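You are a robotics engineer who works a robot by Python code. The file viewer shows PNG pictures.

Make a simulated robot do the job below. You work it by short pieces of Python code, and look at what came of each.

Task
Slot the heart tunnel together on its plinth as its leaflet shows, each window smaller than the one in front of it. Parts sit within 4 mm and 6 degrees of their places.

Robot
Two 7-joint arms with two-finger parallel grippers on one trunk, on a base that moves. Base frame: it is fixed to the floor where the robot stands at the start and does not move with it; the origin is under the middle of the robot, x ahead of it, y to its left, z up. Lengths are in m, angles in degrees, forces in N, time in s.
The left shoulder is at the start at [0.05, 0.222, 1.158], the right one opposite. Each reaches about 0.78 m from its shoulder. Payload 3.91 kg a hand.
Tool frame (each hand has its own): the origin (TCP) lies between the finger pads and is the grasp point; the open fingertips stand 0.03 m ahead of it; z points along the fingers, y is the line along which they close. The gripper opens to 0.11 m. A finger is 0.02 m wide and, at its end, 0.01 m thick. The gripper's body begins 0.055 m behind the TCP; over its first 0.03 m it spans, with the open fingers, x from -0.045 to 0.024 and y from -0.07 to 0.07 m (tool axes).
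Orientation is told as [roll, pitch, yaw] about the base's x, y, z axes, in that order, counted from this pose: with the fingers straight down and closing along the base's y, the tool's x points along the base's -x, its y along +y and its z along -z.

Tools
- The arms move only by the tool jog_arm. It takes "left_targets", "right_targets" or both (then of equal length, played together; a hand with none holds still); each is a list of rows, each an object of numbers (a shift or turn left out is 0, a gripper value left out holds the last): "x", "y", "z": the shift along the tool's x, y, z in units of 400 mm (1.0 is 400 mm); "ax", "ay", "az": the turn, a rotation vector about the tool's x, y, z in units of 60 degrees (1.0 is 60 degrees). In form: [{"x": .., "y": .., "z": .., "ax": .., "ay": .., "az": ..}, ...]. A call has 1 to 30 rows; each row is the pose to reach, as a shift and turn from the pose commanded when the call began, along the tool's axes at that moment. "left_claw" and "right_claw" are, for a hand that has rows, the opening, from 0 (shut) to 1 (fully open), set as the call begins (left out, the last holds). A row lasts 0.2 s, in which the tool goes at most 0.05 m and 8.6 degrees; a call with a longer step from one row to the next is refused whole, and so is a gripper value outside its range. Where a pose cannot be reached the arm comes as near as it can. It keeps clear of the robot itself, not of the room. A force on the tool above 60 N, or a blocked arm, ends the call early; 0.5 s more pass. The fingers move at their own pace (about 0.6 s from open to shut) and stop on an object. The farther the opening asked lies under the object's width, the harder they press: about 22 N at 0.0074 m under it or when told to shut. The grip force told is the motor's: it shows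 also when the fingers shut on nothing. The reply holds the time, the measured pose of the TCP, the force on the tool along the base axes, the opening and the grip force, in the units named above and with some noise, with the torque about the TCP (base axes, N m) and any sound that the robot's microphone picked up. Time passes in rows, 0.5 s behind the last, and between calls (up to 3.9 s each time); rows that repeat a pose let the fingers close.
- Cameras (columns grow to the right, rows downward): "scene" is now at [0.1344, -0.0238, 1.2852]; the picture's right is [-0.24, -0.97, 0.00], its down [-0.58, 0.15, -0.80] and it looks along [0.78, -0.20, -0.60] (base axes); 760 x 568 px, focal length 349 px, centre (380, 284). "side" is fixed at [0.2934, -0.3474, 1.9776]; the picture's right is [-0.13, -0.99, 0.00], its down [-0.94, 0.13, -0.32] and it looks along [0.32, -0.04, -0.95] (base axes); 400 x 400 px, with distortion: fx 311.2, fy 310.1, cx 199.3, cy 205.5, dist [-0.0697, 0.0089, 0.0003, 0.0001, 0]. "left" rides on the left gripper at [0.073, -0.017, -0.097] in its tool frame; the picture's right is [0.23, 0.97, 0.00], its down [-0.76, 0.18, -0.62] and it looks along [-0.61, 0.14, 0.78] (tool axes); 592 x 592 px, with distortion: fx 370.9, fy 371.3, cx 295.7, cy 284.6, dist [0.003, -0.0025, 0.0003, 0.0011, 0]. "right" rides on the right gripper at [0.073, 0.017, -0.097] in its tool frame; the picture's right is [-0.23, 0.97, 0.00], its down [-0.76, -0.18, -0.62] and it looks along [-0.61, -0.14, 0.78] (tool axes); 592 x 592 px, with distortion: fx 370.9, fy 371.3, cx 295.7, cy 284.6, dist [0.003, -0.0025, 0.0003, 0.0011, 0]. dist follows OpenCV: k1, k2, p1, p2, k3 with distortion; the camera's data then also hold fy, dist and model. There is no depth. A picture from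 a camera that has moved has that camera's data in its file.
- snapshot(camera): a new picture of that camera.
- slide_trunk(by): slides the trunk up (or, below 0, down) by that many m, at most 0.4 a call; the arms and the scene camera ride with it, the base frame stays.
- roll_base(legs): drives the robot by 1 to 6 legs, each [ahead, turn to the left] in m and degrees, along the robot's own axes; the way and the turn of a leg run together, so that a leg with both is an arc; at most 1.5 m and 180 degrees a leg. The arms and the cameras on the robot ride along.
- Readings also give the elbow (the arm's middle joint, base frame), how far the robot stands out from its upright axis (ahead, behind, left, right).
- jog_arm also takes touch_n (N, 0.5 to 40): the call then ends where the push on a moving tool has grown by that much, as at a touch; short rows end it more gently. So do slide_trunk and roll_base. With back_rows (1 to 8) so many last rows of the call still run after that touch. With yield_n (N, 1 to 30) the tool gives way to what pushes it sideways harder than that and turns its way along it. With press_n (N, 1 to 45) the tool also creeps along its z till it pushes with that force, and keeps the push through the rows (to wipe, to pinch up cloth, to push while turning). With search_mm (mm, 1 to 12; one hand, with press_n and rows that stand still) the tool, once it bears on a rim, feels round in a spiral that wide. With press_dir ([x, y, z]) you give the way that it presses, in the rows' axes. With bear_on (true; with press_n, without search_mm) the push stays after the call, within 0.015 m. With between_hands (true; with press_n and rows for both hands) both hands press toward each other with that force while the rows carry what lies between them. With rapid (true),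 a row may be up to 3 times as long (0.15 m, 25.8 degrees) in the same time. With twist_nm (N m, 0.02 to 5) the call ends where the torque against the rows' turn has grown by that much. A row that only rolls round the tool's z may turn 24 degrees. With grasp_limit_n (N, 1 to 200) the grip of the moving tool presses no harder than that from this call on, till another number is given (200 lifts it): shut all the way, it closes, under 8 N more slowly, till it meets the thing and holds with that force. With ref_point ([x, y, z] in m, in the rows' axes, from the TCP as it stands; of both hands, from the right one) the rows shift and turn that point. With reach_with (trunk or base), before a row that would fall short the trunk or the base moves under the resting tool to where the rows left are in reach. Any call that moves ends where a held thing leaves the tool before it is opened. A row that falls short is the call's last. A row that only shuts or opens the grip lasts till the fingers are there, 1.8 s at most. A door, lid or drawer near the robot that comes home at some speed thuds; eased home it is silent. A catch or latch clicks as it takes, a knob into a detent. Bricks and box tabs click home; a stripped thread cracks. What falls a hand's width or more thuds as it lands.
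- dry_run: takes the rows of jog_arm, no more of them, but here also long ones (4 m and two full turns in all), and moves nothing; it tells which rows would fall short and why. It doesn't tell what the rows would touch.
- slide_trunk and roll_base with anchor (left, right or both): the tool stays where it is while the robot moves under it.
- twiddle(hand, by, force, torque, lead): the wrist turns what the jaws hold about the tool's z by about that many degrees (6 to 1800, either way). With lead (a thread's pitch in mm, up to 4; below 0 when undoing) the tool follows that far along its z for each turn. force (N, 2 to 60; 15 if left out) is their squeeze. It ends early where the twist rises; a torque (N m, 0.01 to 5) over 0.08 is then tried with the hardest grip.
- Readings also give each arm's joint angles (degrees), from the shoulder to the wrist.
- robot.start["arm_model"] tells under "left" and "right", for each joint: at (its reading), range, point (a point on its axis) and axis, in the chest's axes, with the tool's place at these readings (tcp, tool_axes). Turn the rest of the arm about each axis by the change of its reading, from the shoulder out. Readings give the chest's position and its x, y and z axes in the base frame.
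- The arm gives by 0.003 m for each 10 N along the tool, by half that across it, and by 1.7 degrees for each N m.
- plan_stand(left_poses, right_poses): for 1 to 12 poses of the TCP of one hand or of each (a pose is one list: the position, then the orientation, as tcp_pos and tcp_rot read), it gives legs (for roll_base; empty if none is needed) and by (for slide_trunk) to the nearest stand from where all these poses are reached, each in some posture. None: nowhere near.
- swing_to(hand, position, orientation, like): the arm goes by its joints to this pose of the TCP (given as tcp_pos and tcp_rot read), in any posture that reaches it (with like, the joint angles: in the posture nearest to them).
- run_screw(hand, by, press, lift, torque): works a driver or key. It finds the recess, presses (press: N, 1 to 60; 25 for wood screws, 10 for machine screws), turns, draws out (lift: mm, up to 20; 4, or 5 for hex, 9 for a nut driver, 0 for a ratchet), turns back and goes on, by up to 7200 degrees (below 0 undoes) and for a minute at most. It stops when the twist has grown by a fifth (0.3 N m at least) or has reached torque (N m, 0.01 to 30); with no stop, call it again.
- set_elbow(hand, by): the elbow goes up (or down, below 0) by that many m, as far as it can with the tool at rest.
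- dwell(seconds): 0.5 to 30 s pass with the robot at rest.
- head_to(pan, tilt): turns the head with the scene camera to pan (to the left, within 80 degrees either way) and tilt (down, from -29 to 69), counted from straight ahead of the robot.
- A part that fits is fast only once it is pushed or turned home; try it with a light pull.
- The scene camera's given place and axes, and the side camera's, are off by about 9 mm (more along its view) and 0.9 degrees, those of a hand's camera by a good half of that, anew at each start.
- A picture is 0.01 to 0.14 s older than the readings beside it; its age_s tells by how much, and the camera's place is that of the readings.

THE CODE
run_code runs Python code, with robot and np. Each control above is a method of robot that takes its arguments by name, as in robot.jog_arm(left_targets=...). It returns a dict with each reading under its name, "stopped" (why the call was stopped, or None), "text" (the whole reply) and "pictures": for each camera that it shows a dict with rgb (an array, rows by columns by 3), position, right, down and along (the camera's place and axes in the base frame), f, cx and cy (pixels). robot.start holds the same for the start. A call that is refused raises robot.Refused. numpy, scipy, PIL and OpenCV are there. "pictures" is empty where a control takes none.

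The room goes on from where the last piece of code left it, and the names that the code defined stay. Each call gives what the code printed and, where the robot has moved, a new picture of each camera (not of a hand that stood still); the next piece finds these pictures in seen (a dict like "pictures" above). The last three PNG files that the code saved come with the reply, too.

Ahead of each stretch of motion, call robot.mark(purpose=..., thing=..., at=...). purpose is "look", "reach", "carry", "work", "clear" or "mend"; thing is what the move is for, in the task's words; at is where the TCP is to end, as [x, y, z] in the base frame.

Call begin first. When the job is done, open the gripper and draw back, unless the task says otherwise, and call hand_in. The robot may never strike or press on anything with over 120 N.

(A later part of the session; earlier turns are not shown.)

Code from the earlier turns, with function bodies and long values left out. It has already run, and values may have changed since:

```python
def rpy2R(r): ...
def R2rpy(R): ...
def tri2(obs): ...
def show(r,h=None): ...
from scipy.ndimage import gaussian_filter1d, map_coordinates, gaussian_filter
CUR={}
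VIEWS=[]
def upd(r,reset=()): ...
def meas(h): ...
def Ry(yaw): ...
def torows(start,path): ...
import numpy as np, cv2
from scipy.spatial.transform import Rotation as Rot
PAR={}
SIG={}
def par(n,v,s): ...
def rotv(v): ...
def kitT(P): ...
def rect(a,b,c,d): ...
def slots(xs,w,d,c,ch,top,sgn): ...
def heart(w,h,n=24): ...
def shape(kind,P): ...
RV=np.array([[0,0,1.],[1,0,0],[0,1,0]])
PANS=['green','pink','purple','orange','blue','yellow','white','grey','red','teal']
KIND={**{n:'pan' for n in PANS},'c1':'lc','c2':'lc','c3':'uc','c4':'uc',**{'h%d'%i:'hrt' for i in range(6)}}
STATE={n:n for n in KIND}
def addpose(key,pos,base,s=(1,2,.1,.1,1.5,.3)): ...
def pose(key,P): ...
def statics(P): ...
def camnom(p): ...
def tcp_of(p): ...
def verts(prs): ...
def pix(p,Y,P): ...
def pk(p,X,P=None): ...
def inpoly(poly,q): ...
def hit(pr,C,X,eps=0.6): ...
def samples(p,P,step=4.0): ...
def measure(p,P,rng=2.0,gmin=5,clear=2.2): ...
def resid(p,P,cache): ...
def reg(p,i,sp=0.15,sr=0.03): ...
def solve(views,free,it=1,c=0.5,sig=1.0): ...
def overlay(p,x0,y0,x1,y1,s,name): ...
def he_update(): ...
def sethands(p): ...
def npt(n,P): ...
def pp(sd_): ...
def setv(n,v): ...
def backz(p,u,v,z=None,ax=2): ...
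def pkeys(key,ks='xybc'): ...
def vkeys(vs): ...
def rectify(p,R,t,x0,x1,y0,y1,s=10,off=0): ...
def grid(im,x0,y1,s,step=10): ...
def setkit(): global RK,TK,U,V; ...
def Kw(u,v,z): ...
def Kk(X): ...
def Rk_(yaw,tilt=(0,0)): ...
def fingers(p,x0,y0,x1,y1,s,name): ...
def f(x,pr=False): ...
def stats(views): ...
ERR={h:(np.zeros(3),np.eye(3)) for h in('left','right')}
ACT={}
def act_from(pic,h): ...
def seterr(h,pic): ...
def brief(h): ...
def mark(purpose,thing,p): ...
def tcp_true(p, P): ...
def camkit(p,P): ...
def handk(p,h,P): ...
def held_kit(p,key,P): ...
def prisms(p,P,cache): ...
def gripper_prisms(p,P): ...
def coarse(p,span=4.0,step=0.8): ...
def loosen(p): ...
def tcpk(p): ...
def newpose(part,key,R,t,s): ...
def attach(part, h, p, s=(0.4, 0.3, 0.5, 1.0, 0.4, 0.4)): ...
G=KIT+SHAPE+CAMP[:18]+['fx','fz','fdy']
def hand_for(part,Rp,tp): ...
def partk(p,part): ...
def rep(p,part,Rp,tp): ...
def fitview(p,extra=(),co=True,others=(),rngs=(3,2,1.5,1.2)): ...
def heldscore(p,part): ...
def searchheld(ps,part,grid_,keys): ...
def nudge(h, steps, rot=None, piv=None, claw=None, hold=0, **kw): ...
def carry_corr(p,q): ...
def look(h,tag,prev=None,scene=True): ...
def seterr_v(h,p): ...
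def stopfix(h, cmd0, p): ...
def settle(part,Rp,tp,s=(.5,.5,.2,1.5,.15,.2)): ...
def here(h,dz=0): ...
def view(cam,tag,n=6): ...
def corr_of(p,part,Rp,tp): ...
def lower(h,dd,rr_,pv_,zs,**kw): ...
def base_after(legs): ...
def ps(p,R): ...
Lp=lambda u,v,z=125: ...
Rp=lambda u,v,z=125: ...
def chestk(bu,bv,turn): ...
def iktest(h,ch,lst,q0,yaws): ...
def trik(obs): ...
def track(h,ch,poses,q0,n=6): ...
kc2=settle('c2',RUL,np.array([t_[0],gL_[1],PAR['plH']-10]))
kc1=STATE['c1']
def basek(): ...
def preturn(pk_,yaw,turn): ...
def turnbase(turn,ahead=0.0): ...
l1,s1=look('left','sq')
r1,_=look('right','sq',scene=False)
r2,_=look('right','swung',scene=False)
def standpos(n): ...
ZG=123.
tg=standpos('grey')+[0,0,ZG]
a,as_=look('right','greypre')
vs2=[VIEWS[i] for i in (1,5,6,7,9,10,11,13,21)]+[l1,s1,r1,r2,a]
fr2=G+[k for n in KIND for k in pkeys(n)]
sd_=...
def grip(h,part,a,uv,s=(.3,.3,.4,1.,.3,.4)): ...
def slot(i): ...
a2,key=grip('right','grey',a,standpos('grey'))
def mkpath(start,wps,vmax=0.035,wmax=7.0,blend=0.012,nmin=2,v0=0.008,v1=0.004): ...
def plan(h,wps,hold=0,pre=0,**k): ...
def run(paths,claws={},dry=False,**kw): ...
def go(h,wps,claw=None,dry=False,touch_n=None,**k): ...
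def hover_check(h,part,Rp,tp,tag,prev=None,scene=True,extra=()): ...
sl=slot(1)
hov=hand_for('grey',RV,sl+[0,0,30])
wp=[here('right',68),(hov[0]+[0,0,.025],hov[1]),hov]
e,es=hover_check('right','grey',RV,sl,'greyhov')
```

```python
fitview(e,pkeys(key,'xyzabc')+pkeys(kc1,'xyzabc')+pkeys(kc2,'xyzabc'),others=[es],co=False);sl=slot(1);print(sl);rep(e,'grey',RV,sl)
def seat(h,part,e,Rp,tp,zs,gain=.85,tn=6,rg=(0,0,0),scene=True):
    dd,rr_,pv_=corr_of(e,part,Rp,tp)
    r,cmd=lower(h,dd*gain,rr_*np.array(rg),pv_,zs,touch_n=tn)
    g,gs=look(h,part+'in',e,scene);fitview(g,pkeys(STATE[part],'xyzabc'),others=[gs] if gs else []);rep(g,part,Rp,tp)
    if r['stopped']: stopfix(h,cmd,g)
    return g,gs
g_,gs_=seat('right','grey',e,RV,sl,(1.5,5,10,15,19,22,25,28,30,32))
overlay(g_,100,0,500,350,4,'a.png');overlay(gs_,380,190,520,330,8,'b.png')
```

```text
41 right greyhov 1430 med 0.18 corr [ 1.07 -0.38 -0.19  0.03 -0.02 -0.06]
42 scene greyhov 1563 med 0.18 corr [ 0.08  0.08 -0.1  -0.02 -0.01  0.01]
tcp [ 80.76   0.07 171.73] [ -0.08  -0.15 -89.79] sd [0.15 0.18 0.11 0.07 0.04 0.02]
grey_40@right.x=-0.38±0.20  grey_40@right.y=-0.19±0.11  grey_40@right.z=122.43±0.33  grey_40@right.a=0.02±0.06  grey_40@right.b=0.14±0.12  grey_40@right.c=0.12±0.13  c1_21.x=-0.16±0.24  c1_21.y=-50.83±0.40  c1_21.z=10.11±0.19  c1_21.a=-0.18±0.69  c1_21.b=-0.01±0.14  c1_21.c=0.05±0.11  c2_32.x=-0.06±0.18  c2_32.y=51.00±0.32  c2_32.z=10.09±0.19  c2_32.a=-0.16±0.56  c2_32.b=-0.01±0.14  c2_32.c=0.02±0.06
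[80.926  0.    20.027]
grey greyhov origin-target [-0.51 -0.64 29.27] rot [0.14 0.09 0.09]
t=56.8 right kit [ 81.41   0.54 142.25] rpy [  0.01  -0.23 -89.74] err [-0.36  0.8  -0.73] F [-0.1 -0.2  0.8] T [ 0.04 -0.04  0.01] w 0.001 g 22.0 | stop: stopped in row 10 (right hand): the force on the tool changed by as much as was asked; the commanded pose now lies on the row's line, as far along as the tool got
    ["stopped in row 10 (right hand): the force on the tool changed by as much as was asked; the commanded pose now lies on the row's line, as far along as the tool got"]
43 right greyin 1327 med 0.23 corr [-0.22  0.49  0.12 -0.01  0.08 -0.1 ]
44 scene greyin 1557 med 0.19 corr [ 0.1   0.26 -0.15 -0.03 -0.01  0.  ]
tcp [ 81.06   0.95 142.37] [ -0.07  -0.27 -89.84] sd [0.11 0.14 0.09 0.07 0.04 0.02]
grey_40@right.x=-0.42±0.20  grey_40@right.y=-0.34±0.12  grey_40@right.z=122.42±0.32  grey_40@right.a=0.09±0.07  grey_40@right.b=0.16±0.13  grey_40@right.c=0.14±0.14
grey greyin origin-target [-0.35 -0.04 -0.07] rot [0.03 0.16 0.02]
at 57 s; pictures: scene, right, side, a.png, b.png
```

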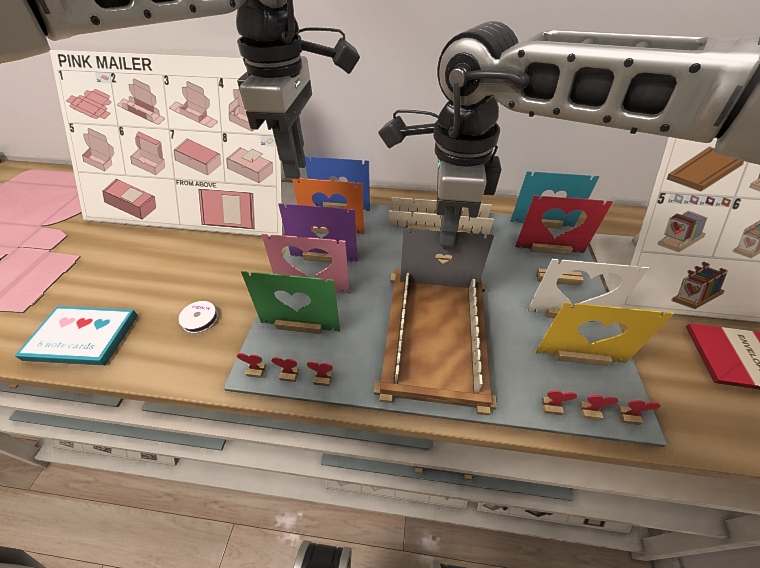

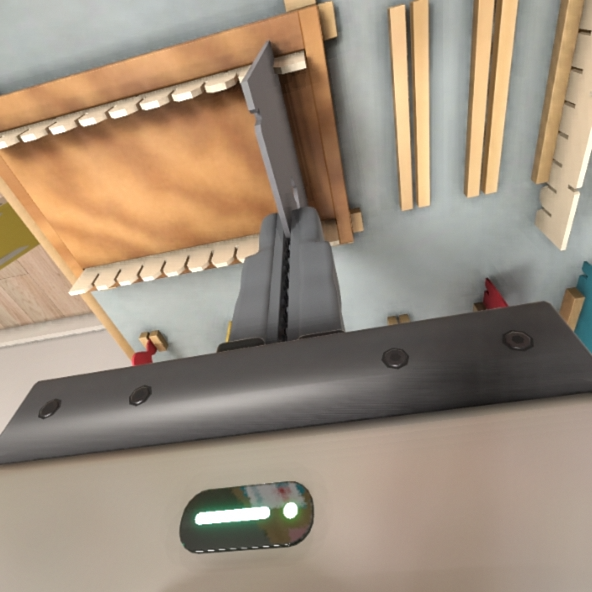

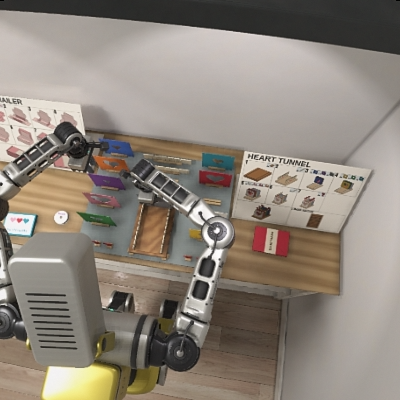

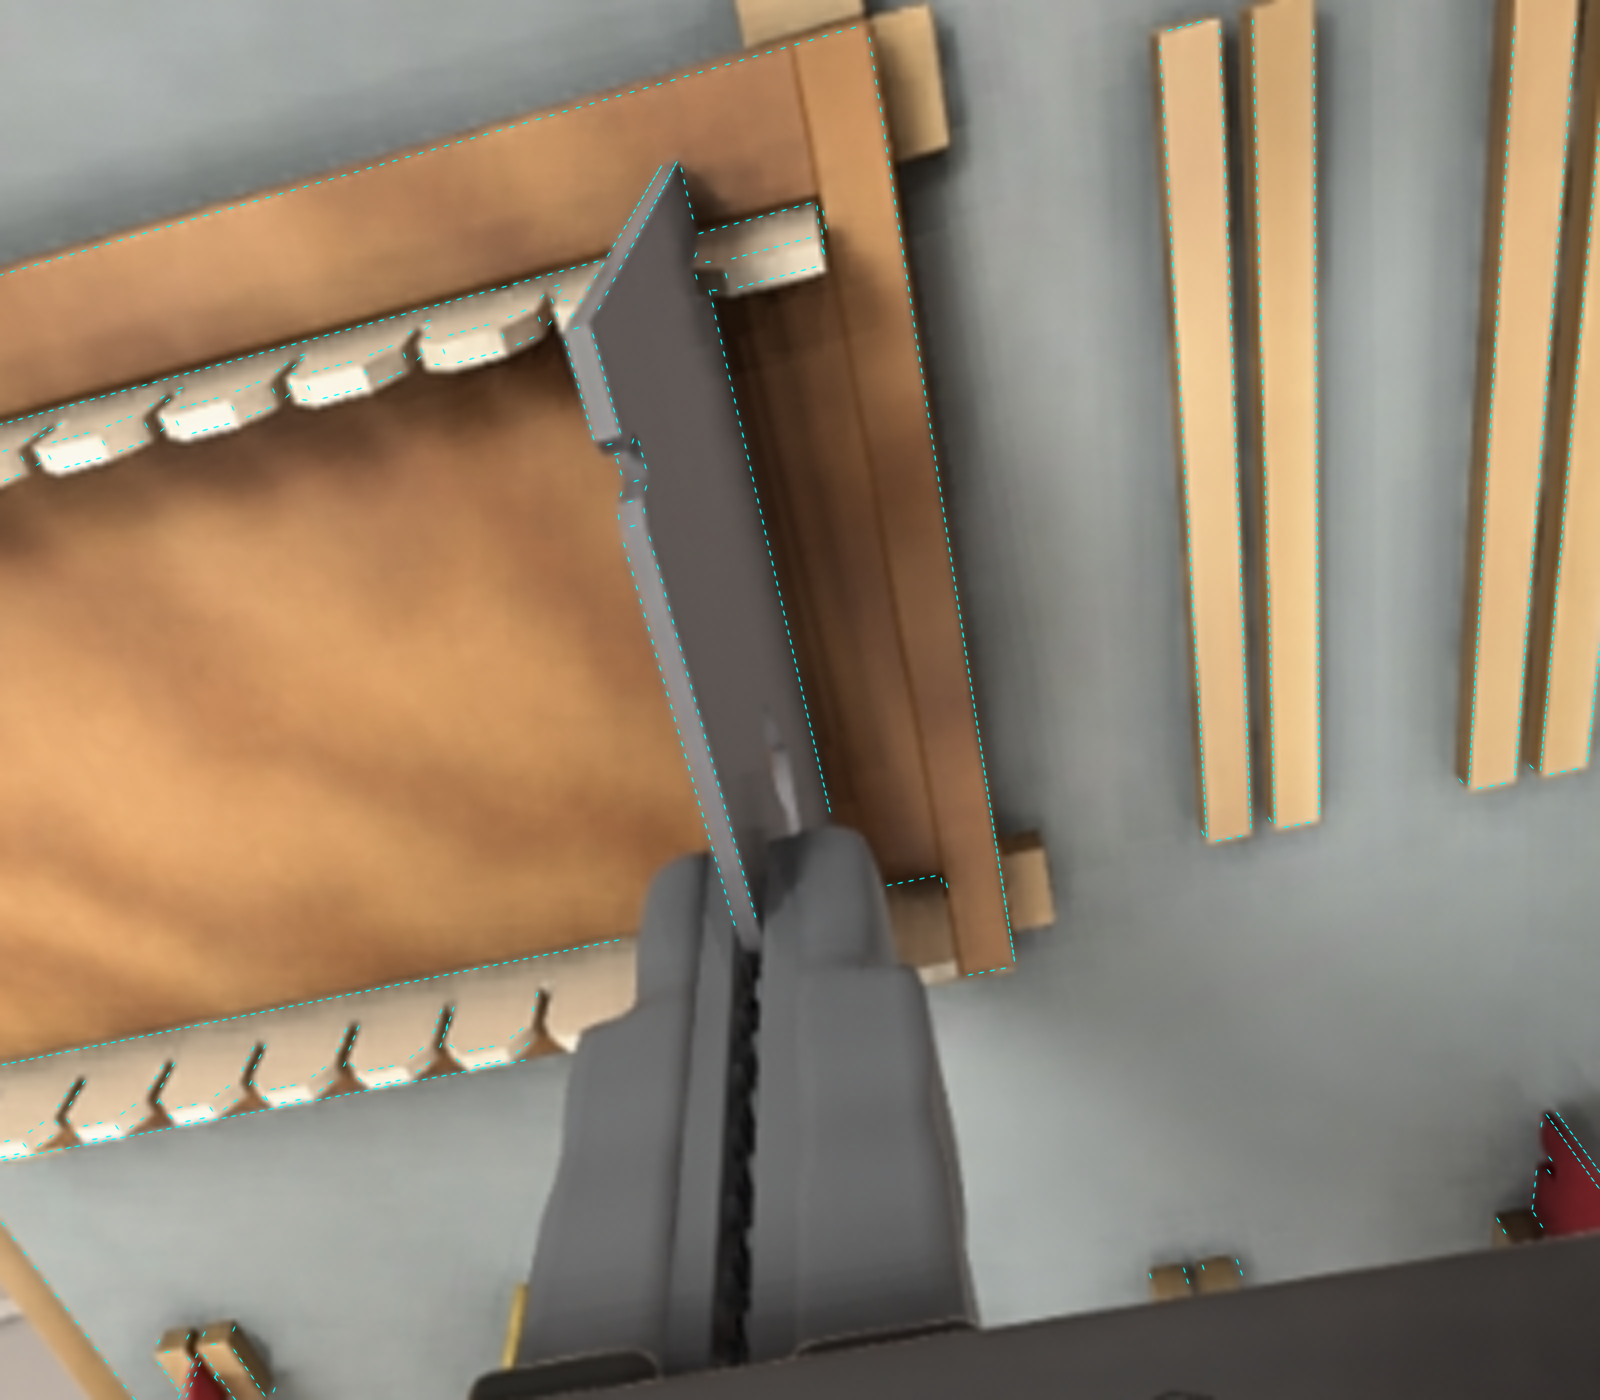

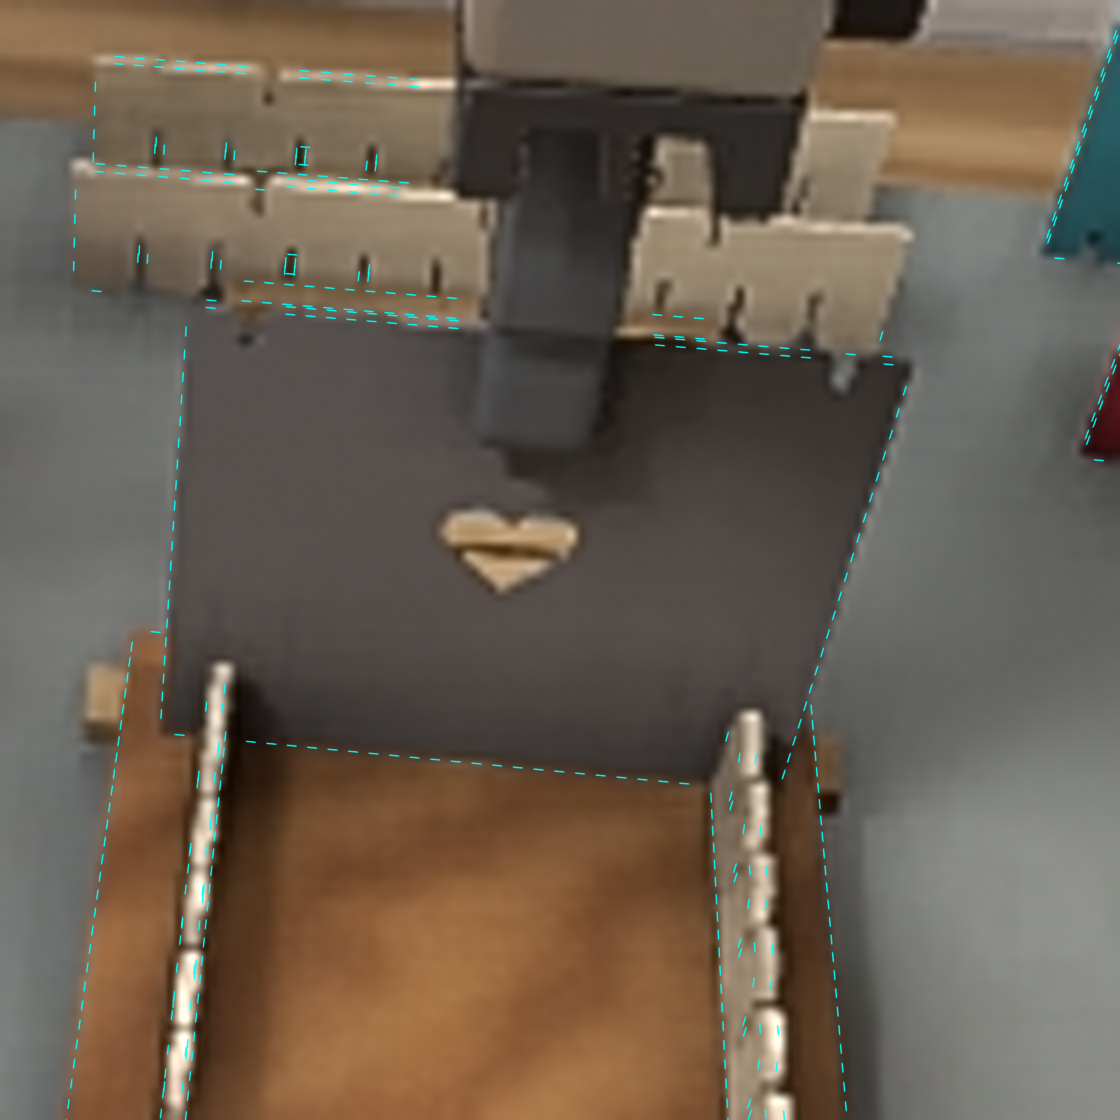

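```python
PS=(.3,.3,.15,.15,1.2,.15)
def placed(part,g,i):
    R_,t_=partk(g,part);return settle(part,RV,slot(i)+[0,0,0],PS)
kg=placed('grey',g_,1)
seterr_v('left',l1);ERR['left']=(ERR['left'][0]*0+RK@np.array([-.3,0,1.0])/1000,ERR['left'][1])
CUR['left']=(tcp_true(l1,PAR)[1]/1000-ERR['left'][0],CUR['left'][1])
park=(Kw(20,-240,230),Rk_(-90))
mark('clear','grey panel',park[0])
pr=plan('right',[here('right',60),park],pre=1,v0=.005)
tg=standpos('purple')+[0,0,ZG]
pl=plan('left',[(Kw(*(tg+[0,0,45])),Rk_(90)),(Kw(*tg),Rk_(90))],v1=.002,vmax=.02)
pl=[CUR['left']]*max(0,len(pr)-len(pl))+pl
run({'right':pr,'left':pl},{'right':0.009})
mark('reach','purple panel',Kw(*tg))
a,as_=look('left','purplepre');fitview(a,pkeys('purple')+pkeys(kg,'xyzabc'),others=[as_]);seterr_v('left',a)
overlay(a,0,0,592,400,2.5,'a.png');overlay(as_,380,190,520,330,8,'b.png')
```

```text
ERR [ 0.01 -0.74  1.11] [ 0.05 -0.08  0.01]
t=60.8 right kit [  20.29 -240.82  231.72] rpy [ -0.41  -0.03 -90.24] err [-0.07 -0.02  0.99] F [ 0.5 -0.9 -0.1] T [-0.01  0.03  0.02] w 0.0101 g 0.0 | stop: None
t=60.8 left kit [137.79 205.74 123.41] rpy [ 0.24  0.13 89.88] err [0.06 0.87 1.41] F [ 0.9  1.  -0.1] T [-0.01 -0.01  0.  ] w 0.0198 g 0.2 | stop: None
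45 left purplepre 932 med 0.15 corr [ 0.06  0.27 -1.14 -0.04 -0.09  0.02]
46 scene purplepre 1612 med 0.20 corr [ 0.11  0.29 -0.1  -0.03 -0.01 -0.01]
tcp [137.76 206.01 122.28] [ 0.14  0.14 89.9 ] sd [0.07 0.07 0.03 0.04 0.04 0.03]
purple.x=137.21±0.14  purple.y=204.70±0.17  purple.b=1.92±0.08  purple.c=-0.08±0.06  grey_45.x=80.90±0.27  grey_45.y=-0.07±0.24  grey_45.z=20.02±0.15  grey_45.a=0.02±0.14  grey_45.b=-0.27±0.44  grey_45.c=0.00±0.15
ERR [0.04 1.15 0.28] [-0.09  0.06 -0.09]
at 61 s; pictures: scene, right, left, side, a.png, b.png
```

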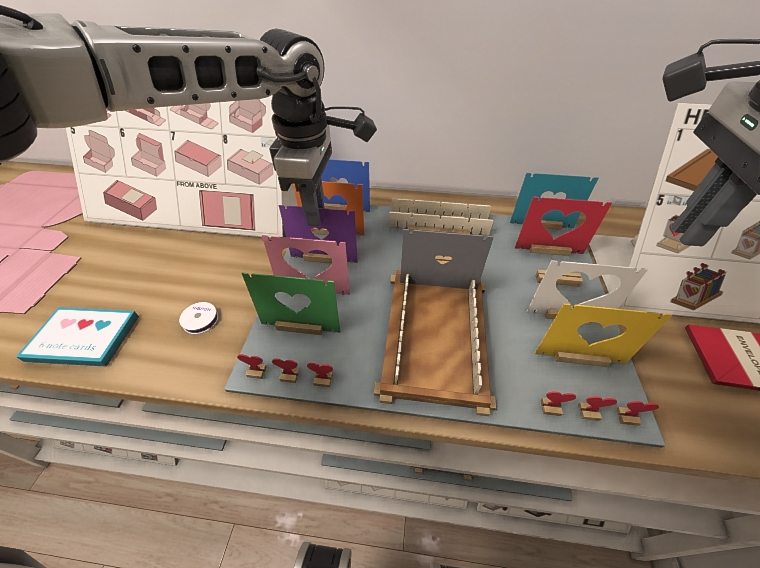

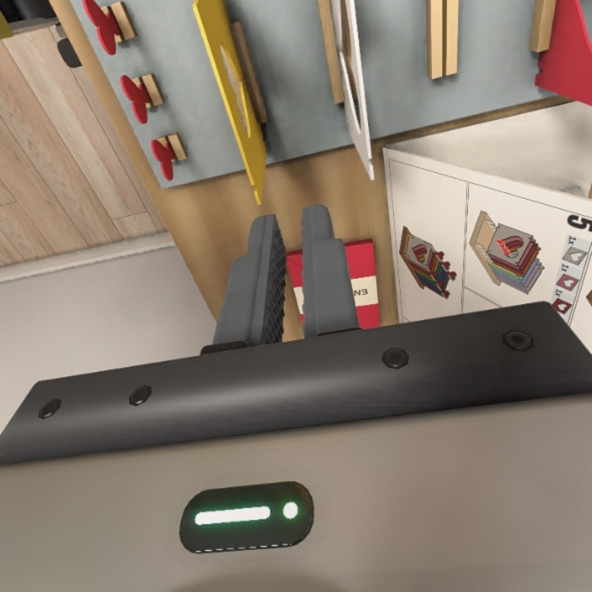

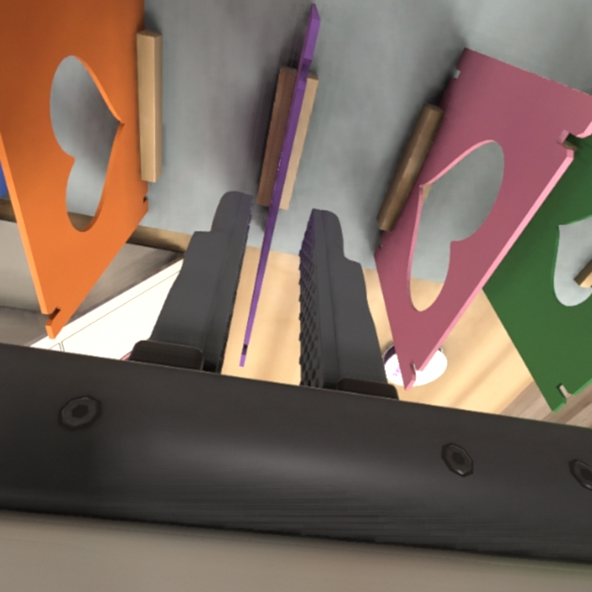

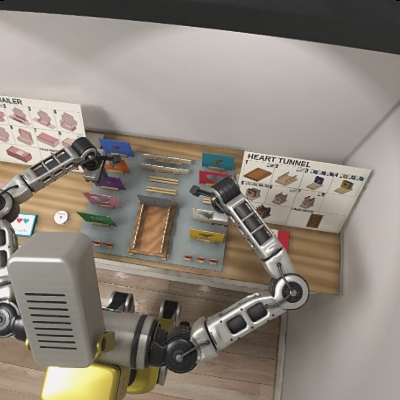

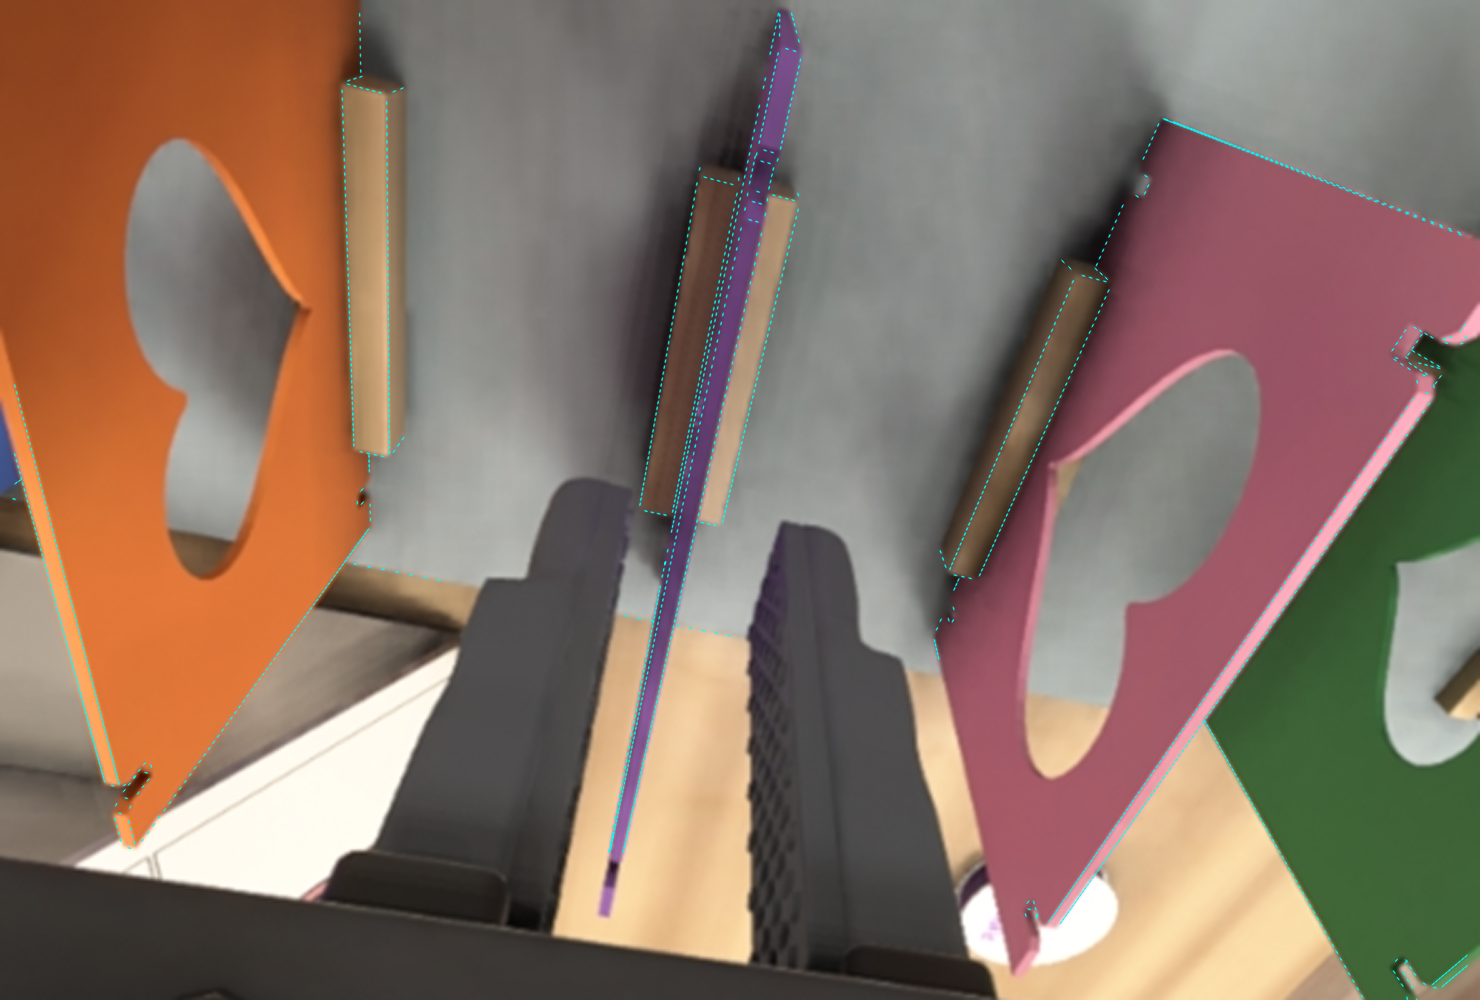

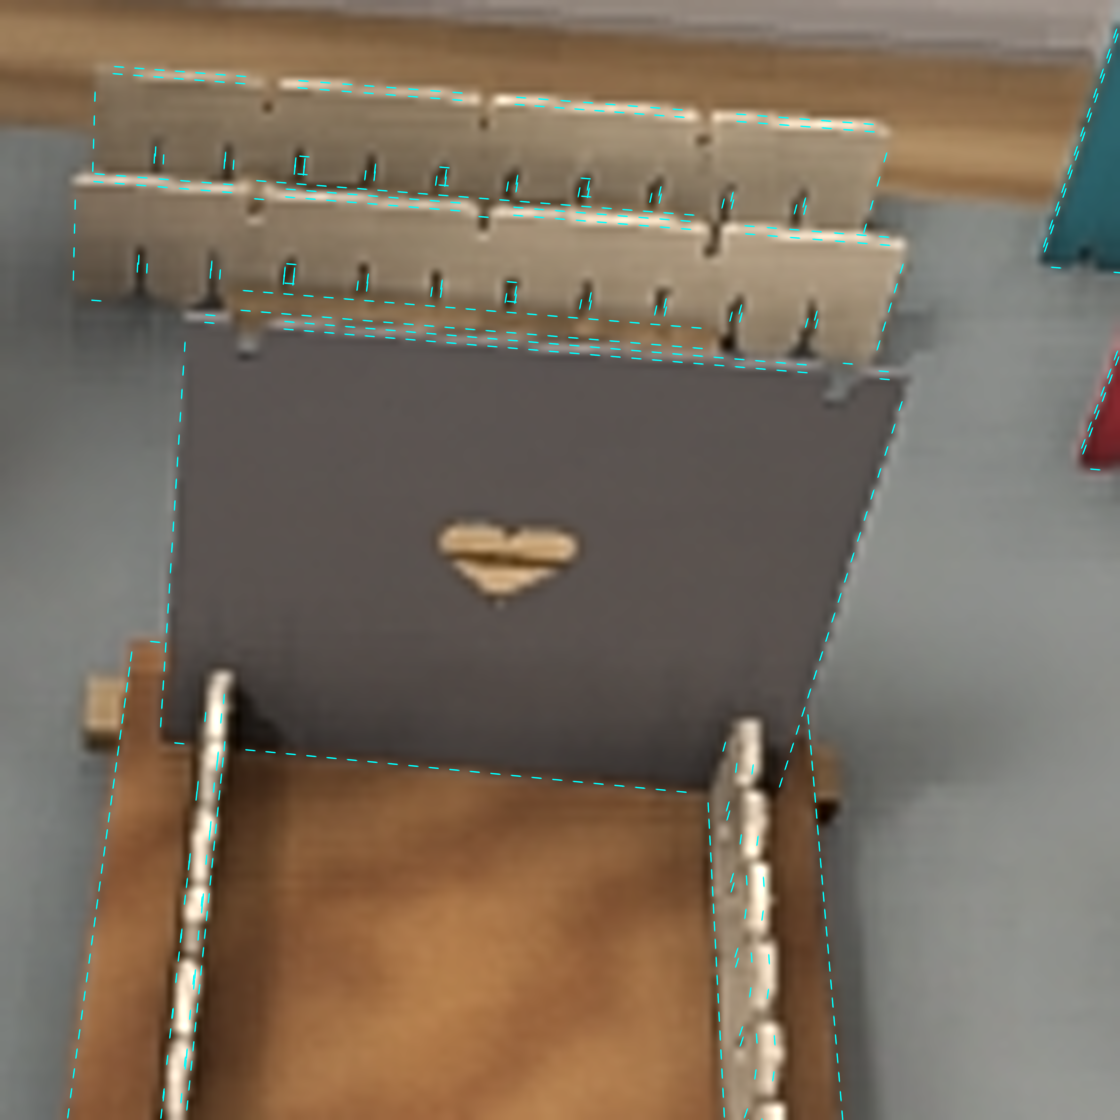

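```python
a2,key=grip('left','purple',a,standpos('purple'))
def via(part,u,v,z,Rp=None): return hand_for(part,RV if Rp is None else Rp,np.array([u,v,z],float))
sl=slot(2);mark('carry','purple panel',via('purple',*sl)[0])
wp=[here('left',60),via('purple',115,135,152),via('purple',sl[0]-7,0,156),via('purple',sl[0],0,90),via('purple',sl[0],0,50)]
go('left',wp,dry=True,v0=.0015,v1=.002)
go('left',wp,v0=.0015,v1=.002)
e,es=hover_check('left','purple',RV,sl,'purplehov',extra=pkeys(kg,'xyzabc')+pkeys(kc1,'xyzabc')+pkeys(kc2,'xyzabc'));seterr_v('left',e)
overlay(e,100,0,500,350,4,'a.png');overlay(es,380,190,520,330,8,'b.png')
```

```text
centre by [-0.34 -1.31  0.  ]
t=61.4 left kit [138.41 206.41 122.42] rpy [ 0.18  0.2  89.85] err [1.02 2.86 0.42] F [-0.  -0.2  0. ] T [-0.01  0.02  0.02] w 0.0008 g 22.0 | stop: None
47 left purplegrip 749 med 0.14 corr [-0.9  -1.09 -0.06  0.04 -0.05  0.07]
tcp [137.86 205.11 122.36] [ 0.15  0.14 89.93] sd [0.07 0.07 0.03 0.04 0.04 0.03]
47 left purplegrip 832 med 0.15 corr [-0.9  -1.09 -0.06  0.04 -0.05  0.07]
tcp [137.86 205.11 122.36] [ 0.15  0.14 89.93] sd [0.07 0.07 0.03 0.04 0.04 0.03]
purple_47@left.x=0.08±0.19  purple_47@left.y=0.12±0.18  purple_47@left.z=122.40±0.39  purple_47@left.a=-0.11±0.10  purple_47@left.b=-0.06±0.12  purple_47@left.c=0.02±0.13
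ERR [0.47 1.55 0.36] [-0.09  0.07 -0.06]
19 every row is in reach
t=65.6 left kit [ 61.49  -0.89 172.98] rpy [-0.23  0.05 89.87] err [-0.85  0.14  0.94] F [-1.1 -0.1 -0.5] T [-0.03  0.02  0.  ] w 0.0008 g 22.4 | stop: None
48 left purplehov 1487 med 0.17 corr [-0.85 -1.09 -0.68  0.02 -0.15  0.08]
49 scene purplehov 1489 med 0.19 corr [-0.1  -0.13 -0.08 -0.   -0.02  0.01]
tcp [ 61.    -2.18 172.3 ] [-0.36 -0.02 89.95] sd [0.16 0.17 0.14 0.06 0.04 0.02]
purple_47@left.x=0.03±0.17  purple_47@left.y=0.19±0.09  purple_47@left.z=122.37±0.30  purple_47@left.a=-0.12±0.05  purple_47@left.b=-0.10±0.11  purple_47@left.c=0.01±0.10  grey_45.x=80.86±0.12  grey_45.y=-0.06±0.26  grey_45.z=20.02±0.15  grey_45.a=0.01±0.14  grey_45.b=-0.05±0.07  grey_45.c=0.11±0.09  c1_21.x=0.01±0.18  c1_21.y=-51.08±0.38  c1_21.z=10.09±0.18  c1_21.a=1.87±0.62  c1_21.b=-0.03±0.14  c1_21.c=-0.01±0.06  c2_32.x=-0.41±0.16  c2_32.y=50.67±0.38  c2_32.z=10.09±0.18  c2_32.a=1.30±0.66  c2_32.b=-0.02±0.13  c2_32.c=0.01±0.11
purple purplehov origin-target [-1.33 -2.17 29.91] rot [ 0.26 -0.25 -0.06]
ERR [-1.34 -1.15  0.26] [ 0.13 -0.19 -0.13]
at 66 s; pictures: scene, left, side, a.png, b.png
```

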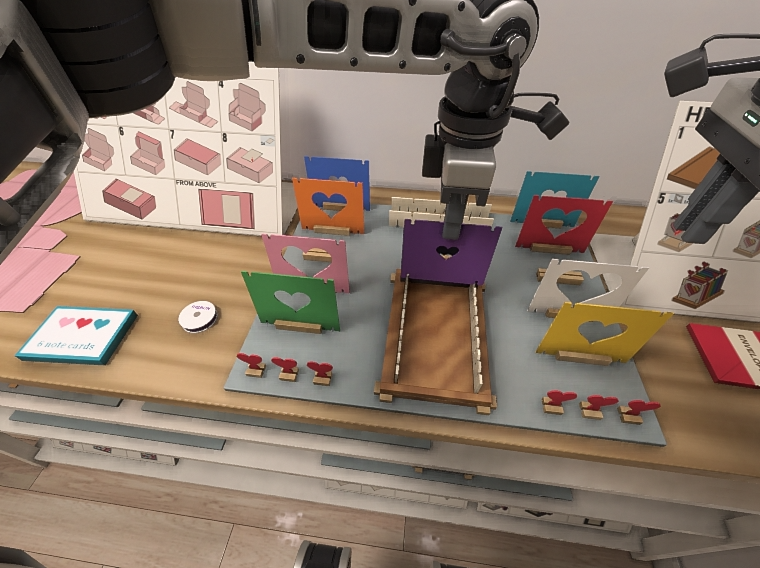

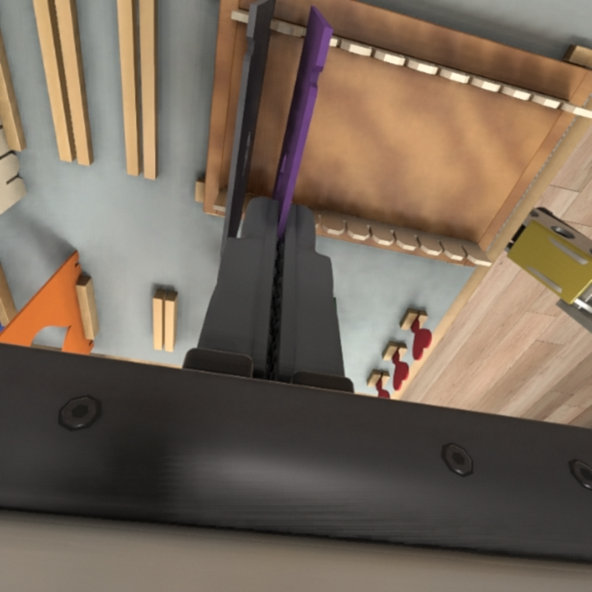

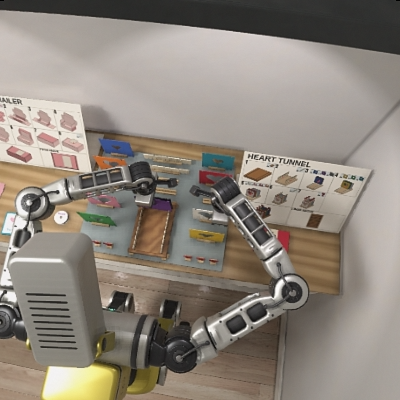

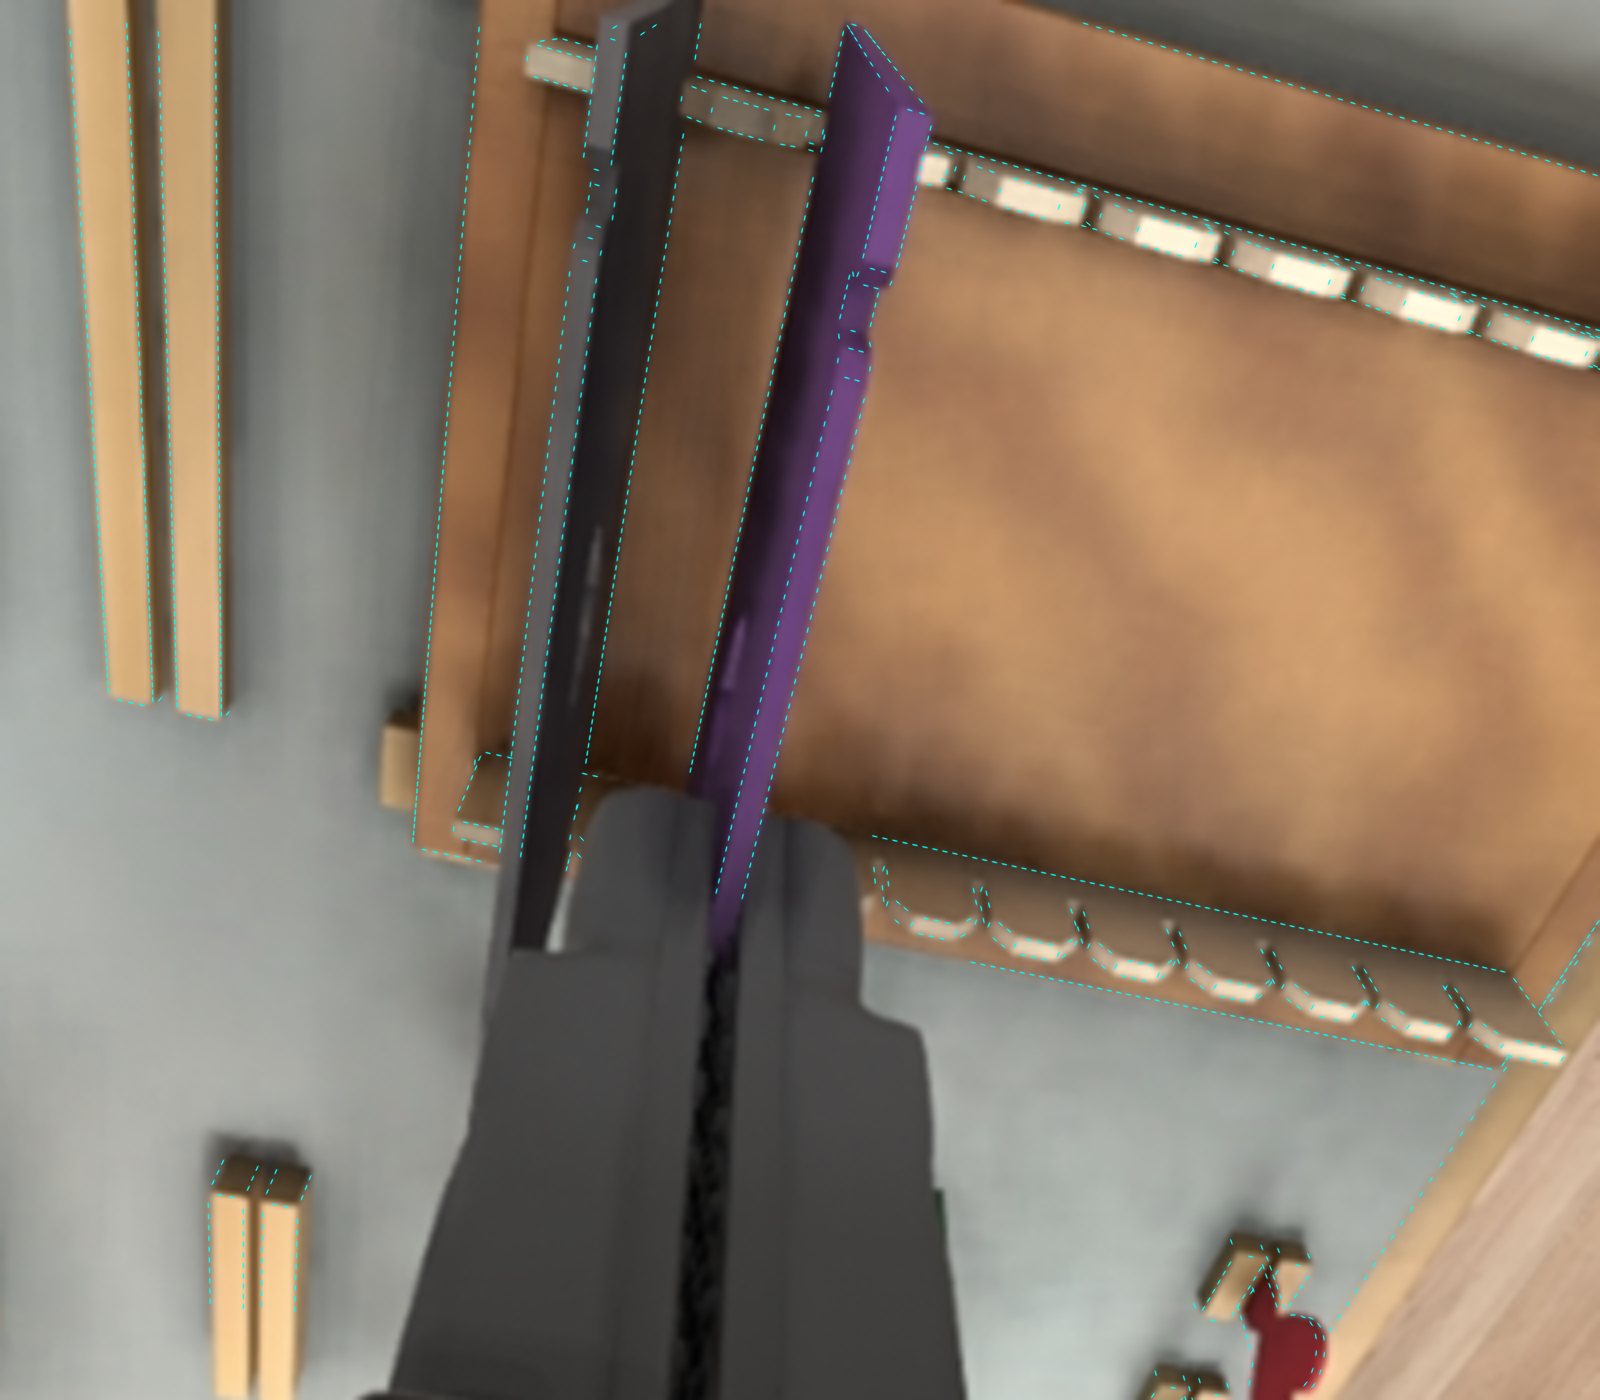

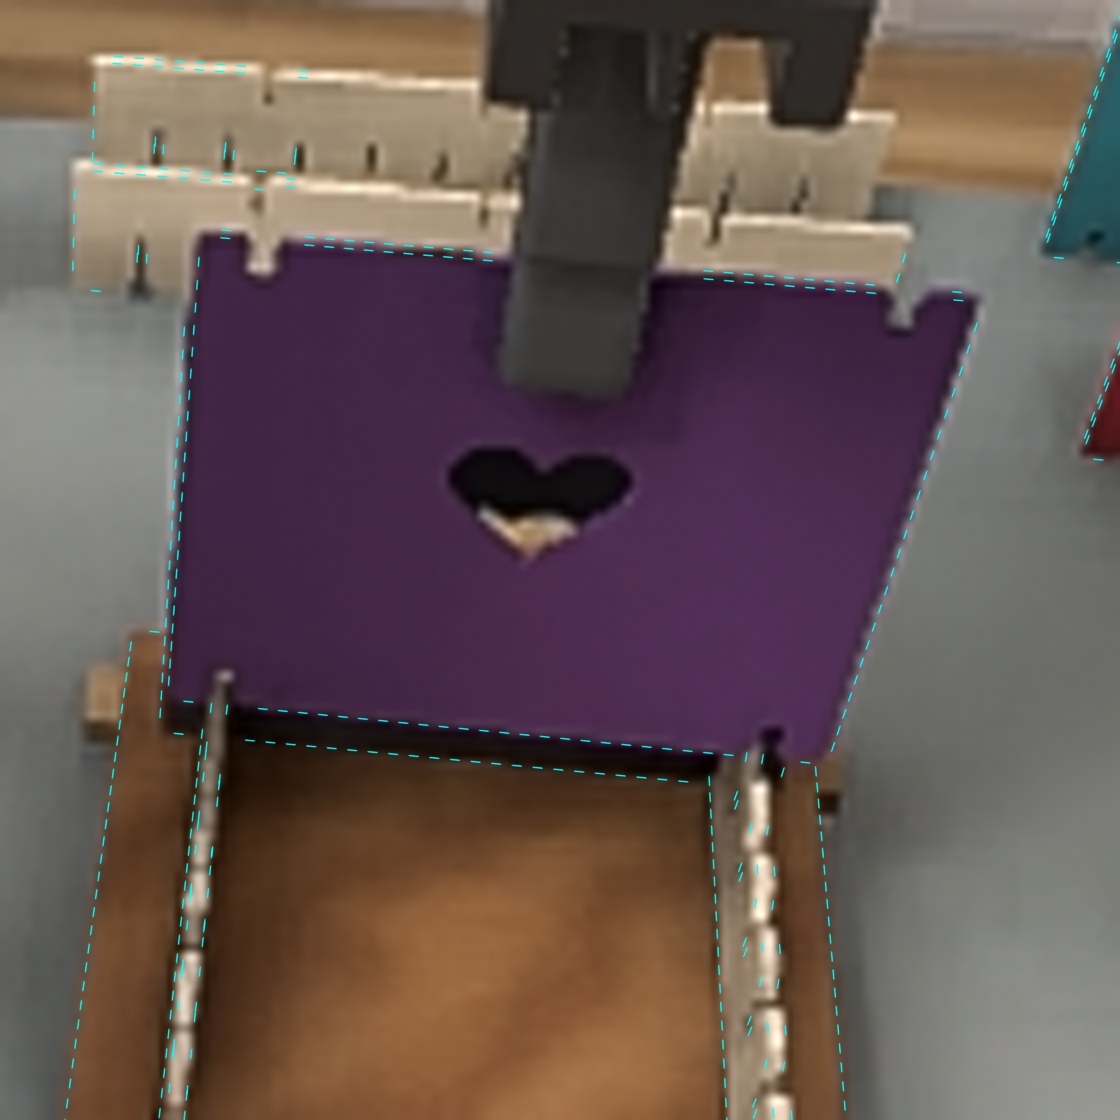

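```python
def slot(i):
    c=[]
    for k in(kc1,kc2):
        R,t=pose(k,PAR);s=1 if R[0,0]>0 else -1;c.append(R@np.array([s*(5.5-i)*PAR['pitch'],16,0])+t)
    c=np.mean(c,0);return np.array([c[0],c[1],PAR['plH']])
sl=slot(2);print(sl)
g_,gs_=seat('left','purple',e,RV,sl,(1,4,9,14,19,22,25,28,30.5,32.5))
overlay(g_,100,0,500,350,4,'a.png');overlay(gs_,380,190,520,330,8,'b.png')
```

```text
[62.8258 -0.646  20.027 ]
t=67.9 left kit [ 62.45   0.92 143.49] rpy [-0.4   0.09 89.88] err [-0.94  0.65  3.95] F [-0.1  1.   3.2] T [0.05 0.05 0.01] w 0.0008 g 22.4 | stop: None
50 left purplein 1414 med 0.25 corr [-0.64 -1.4  -0.97  0.09 -0.17  0.09]
51 scene purplein 1424 med 0.20 corr [-0.01 -0.22 -0.13 -0.01 -0.02  0.01]
tcp [ 62.24  -0.61 142.52] [-0.53 -0.05 89.97] sd [0.05 0.12 0.09 0.06 0.03 0.02]
purple_47@left.x=0.07±0.18  purple_47@left.y=0.08±0.13  purple_47@left.z=122.27±0.32  purple_47@left.a=-0.09±0.07  purple_47@left.b=-0.10±0.11  purple_47@left.c=0.06±0.11
purple purplein origin-target [0.47 0.08 0.22] rot [ 0.29 -0.44 -0.09]
at 68 s; pictures: scene, left, side, a.png, b.png
```

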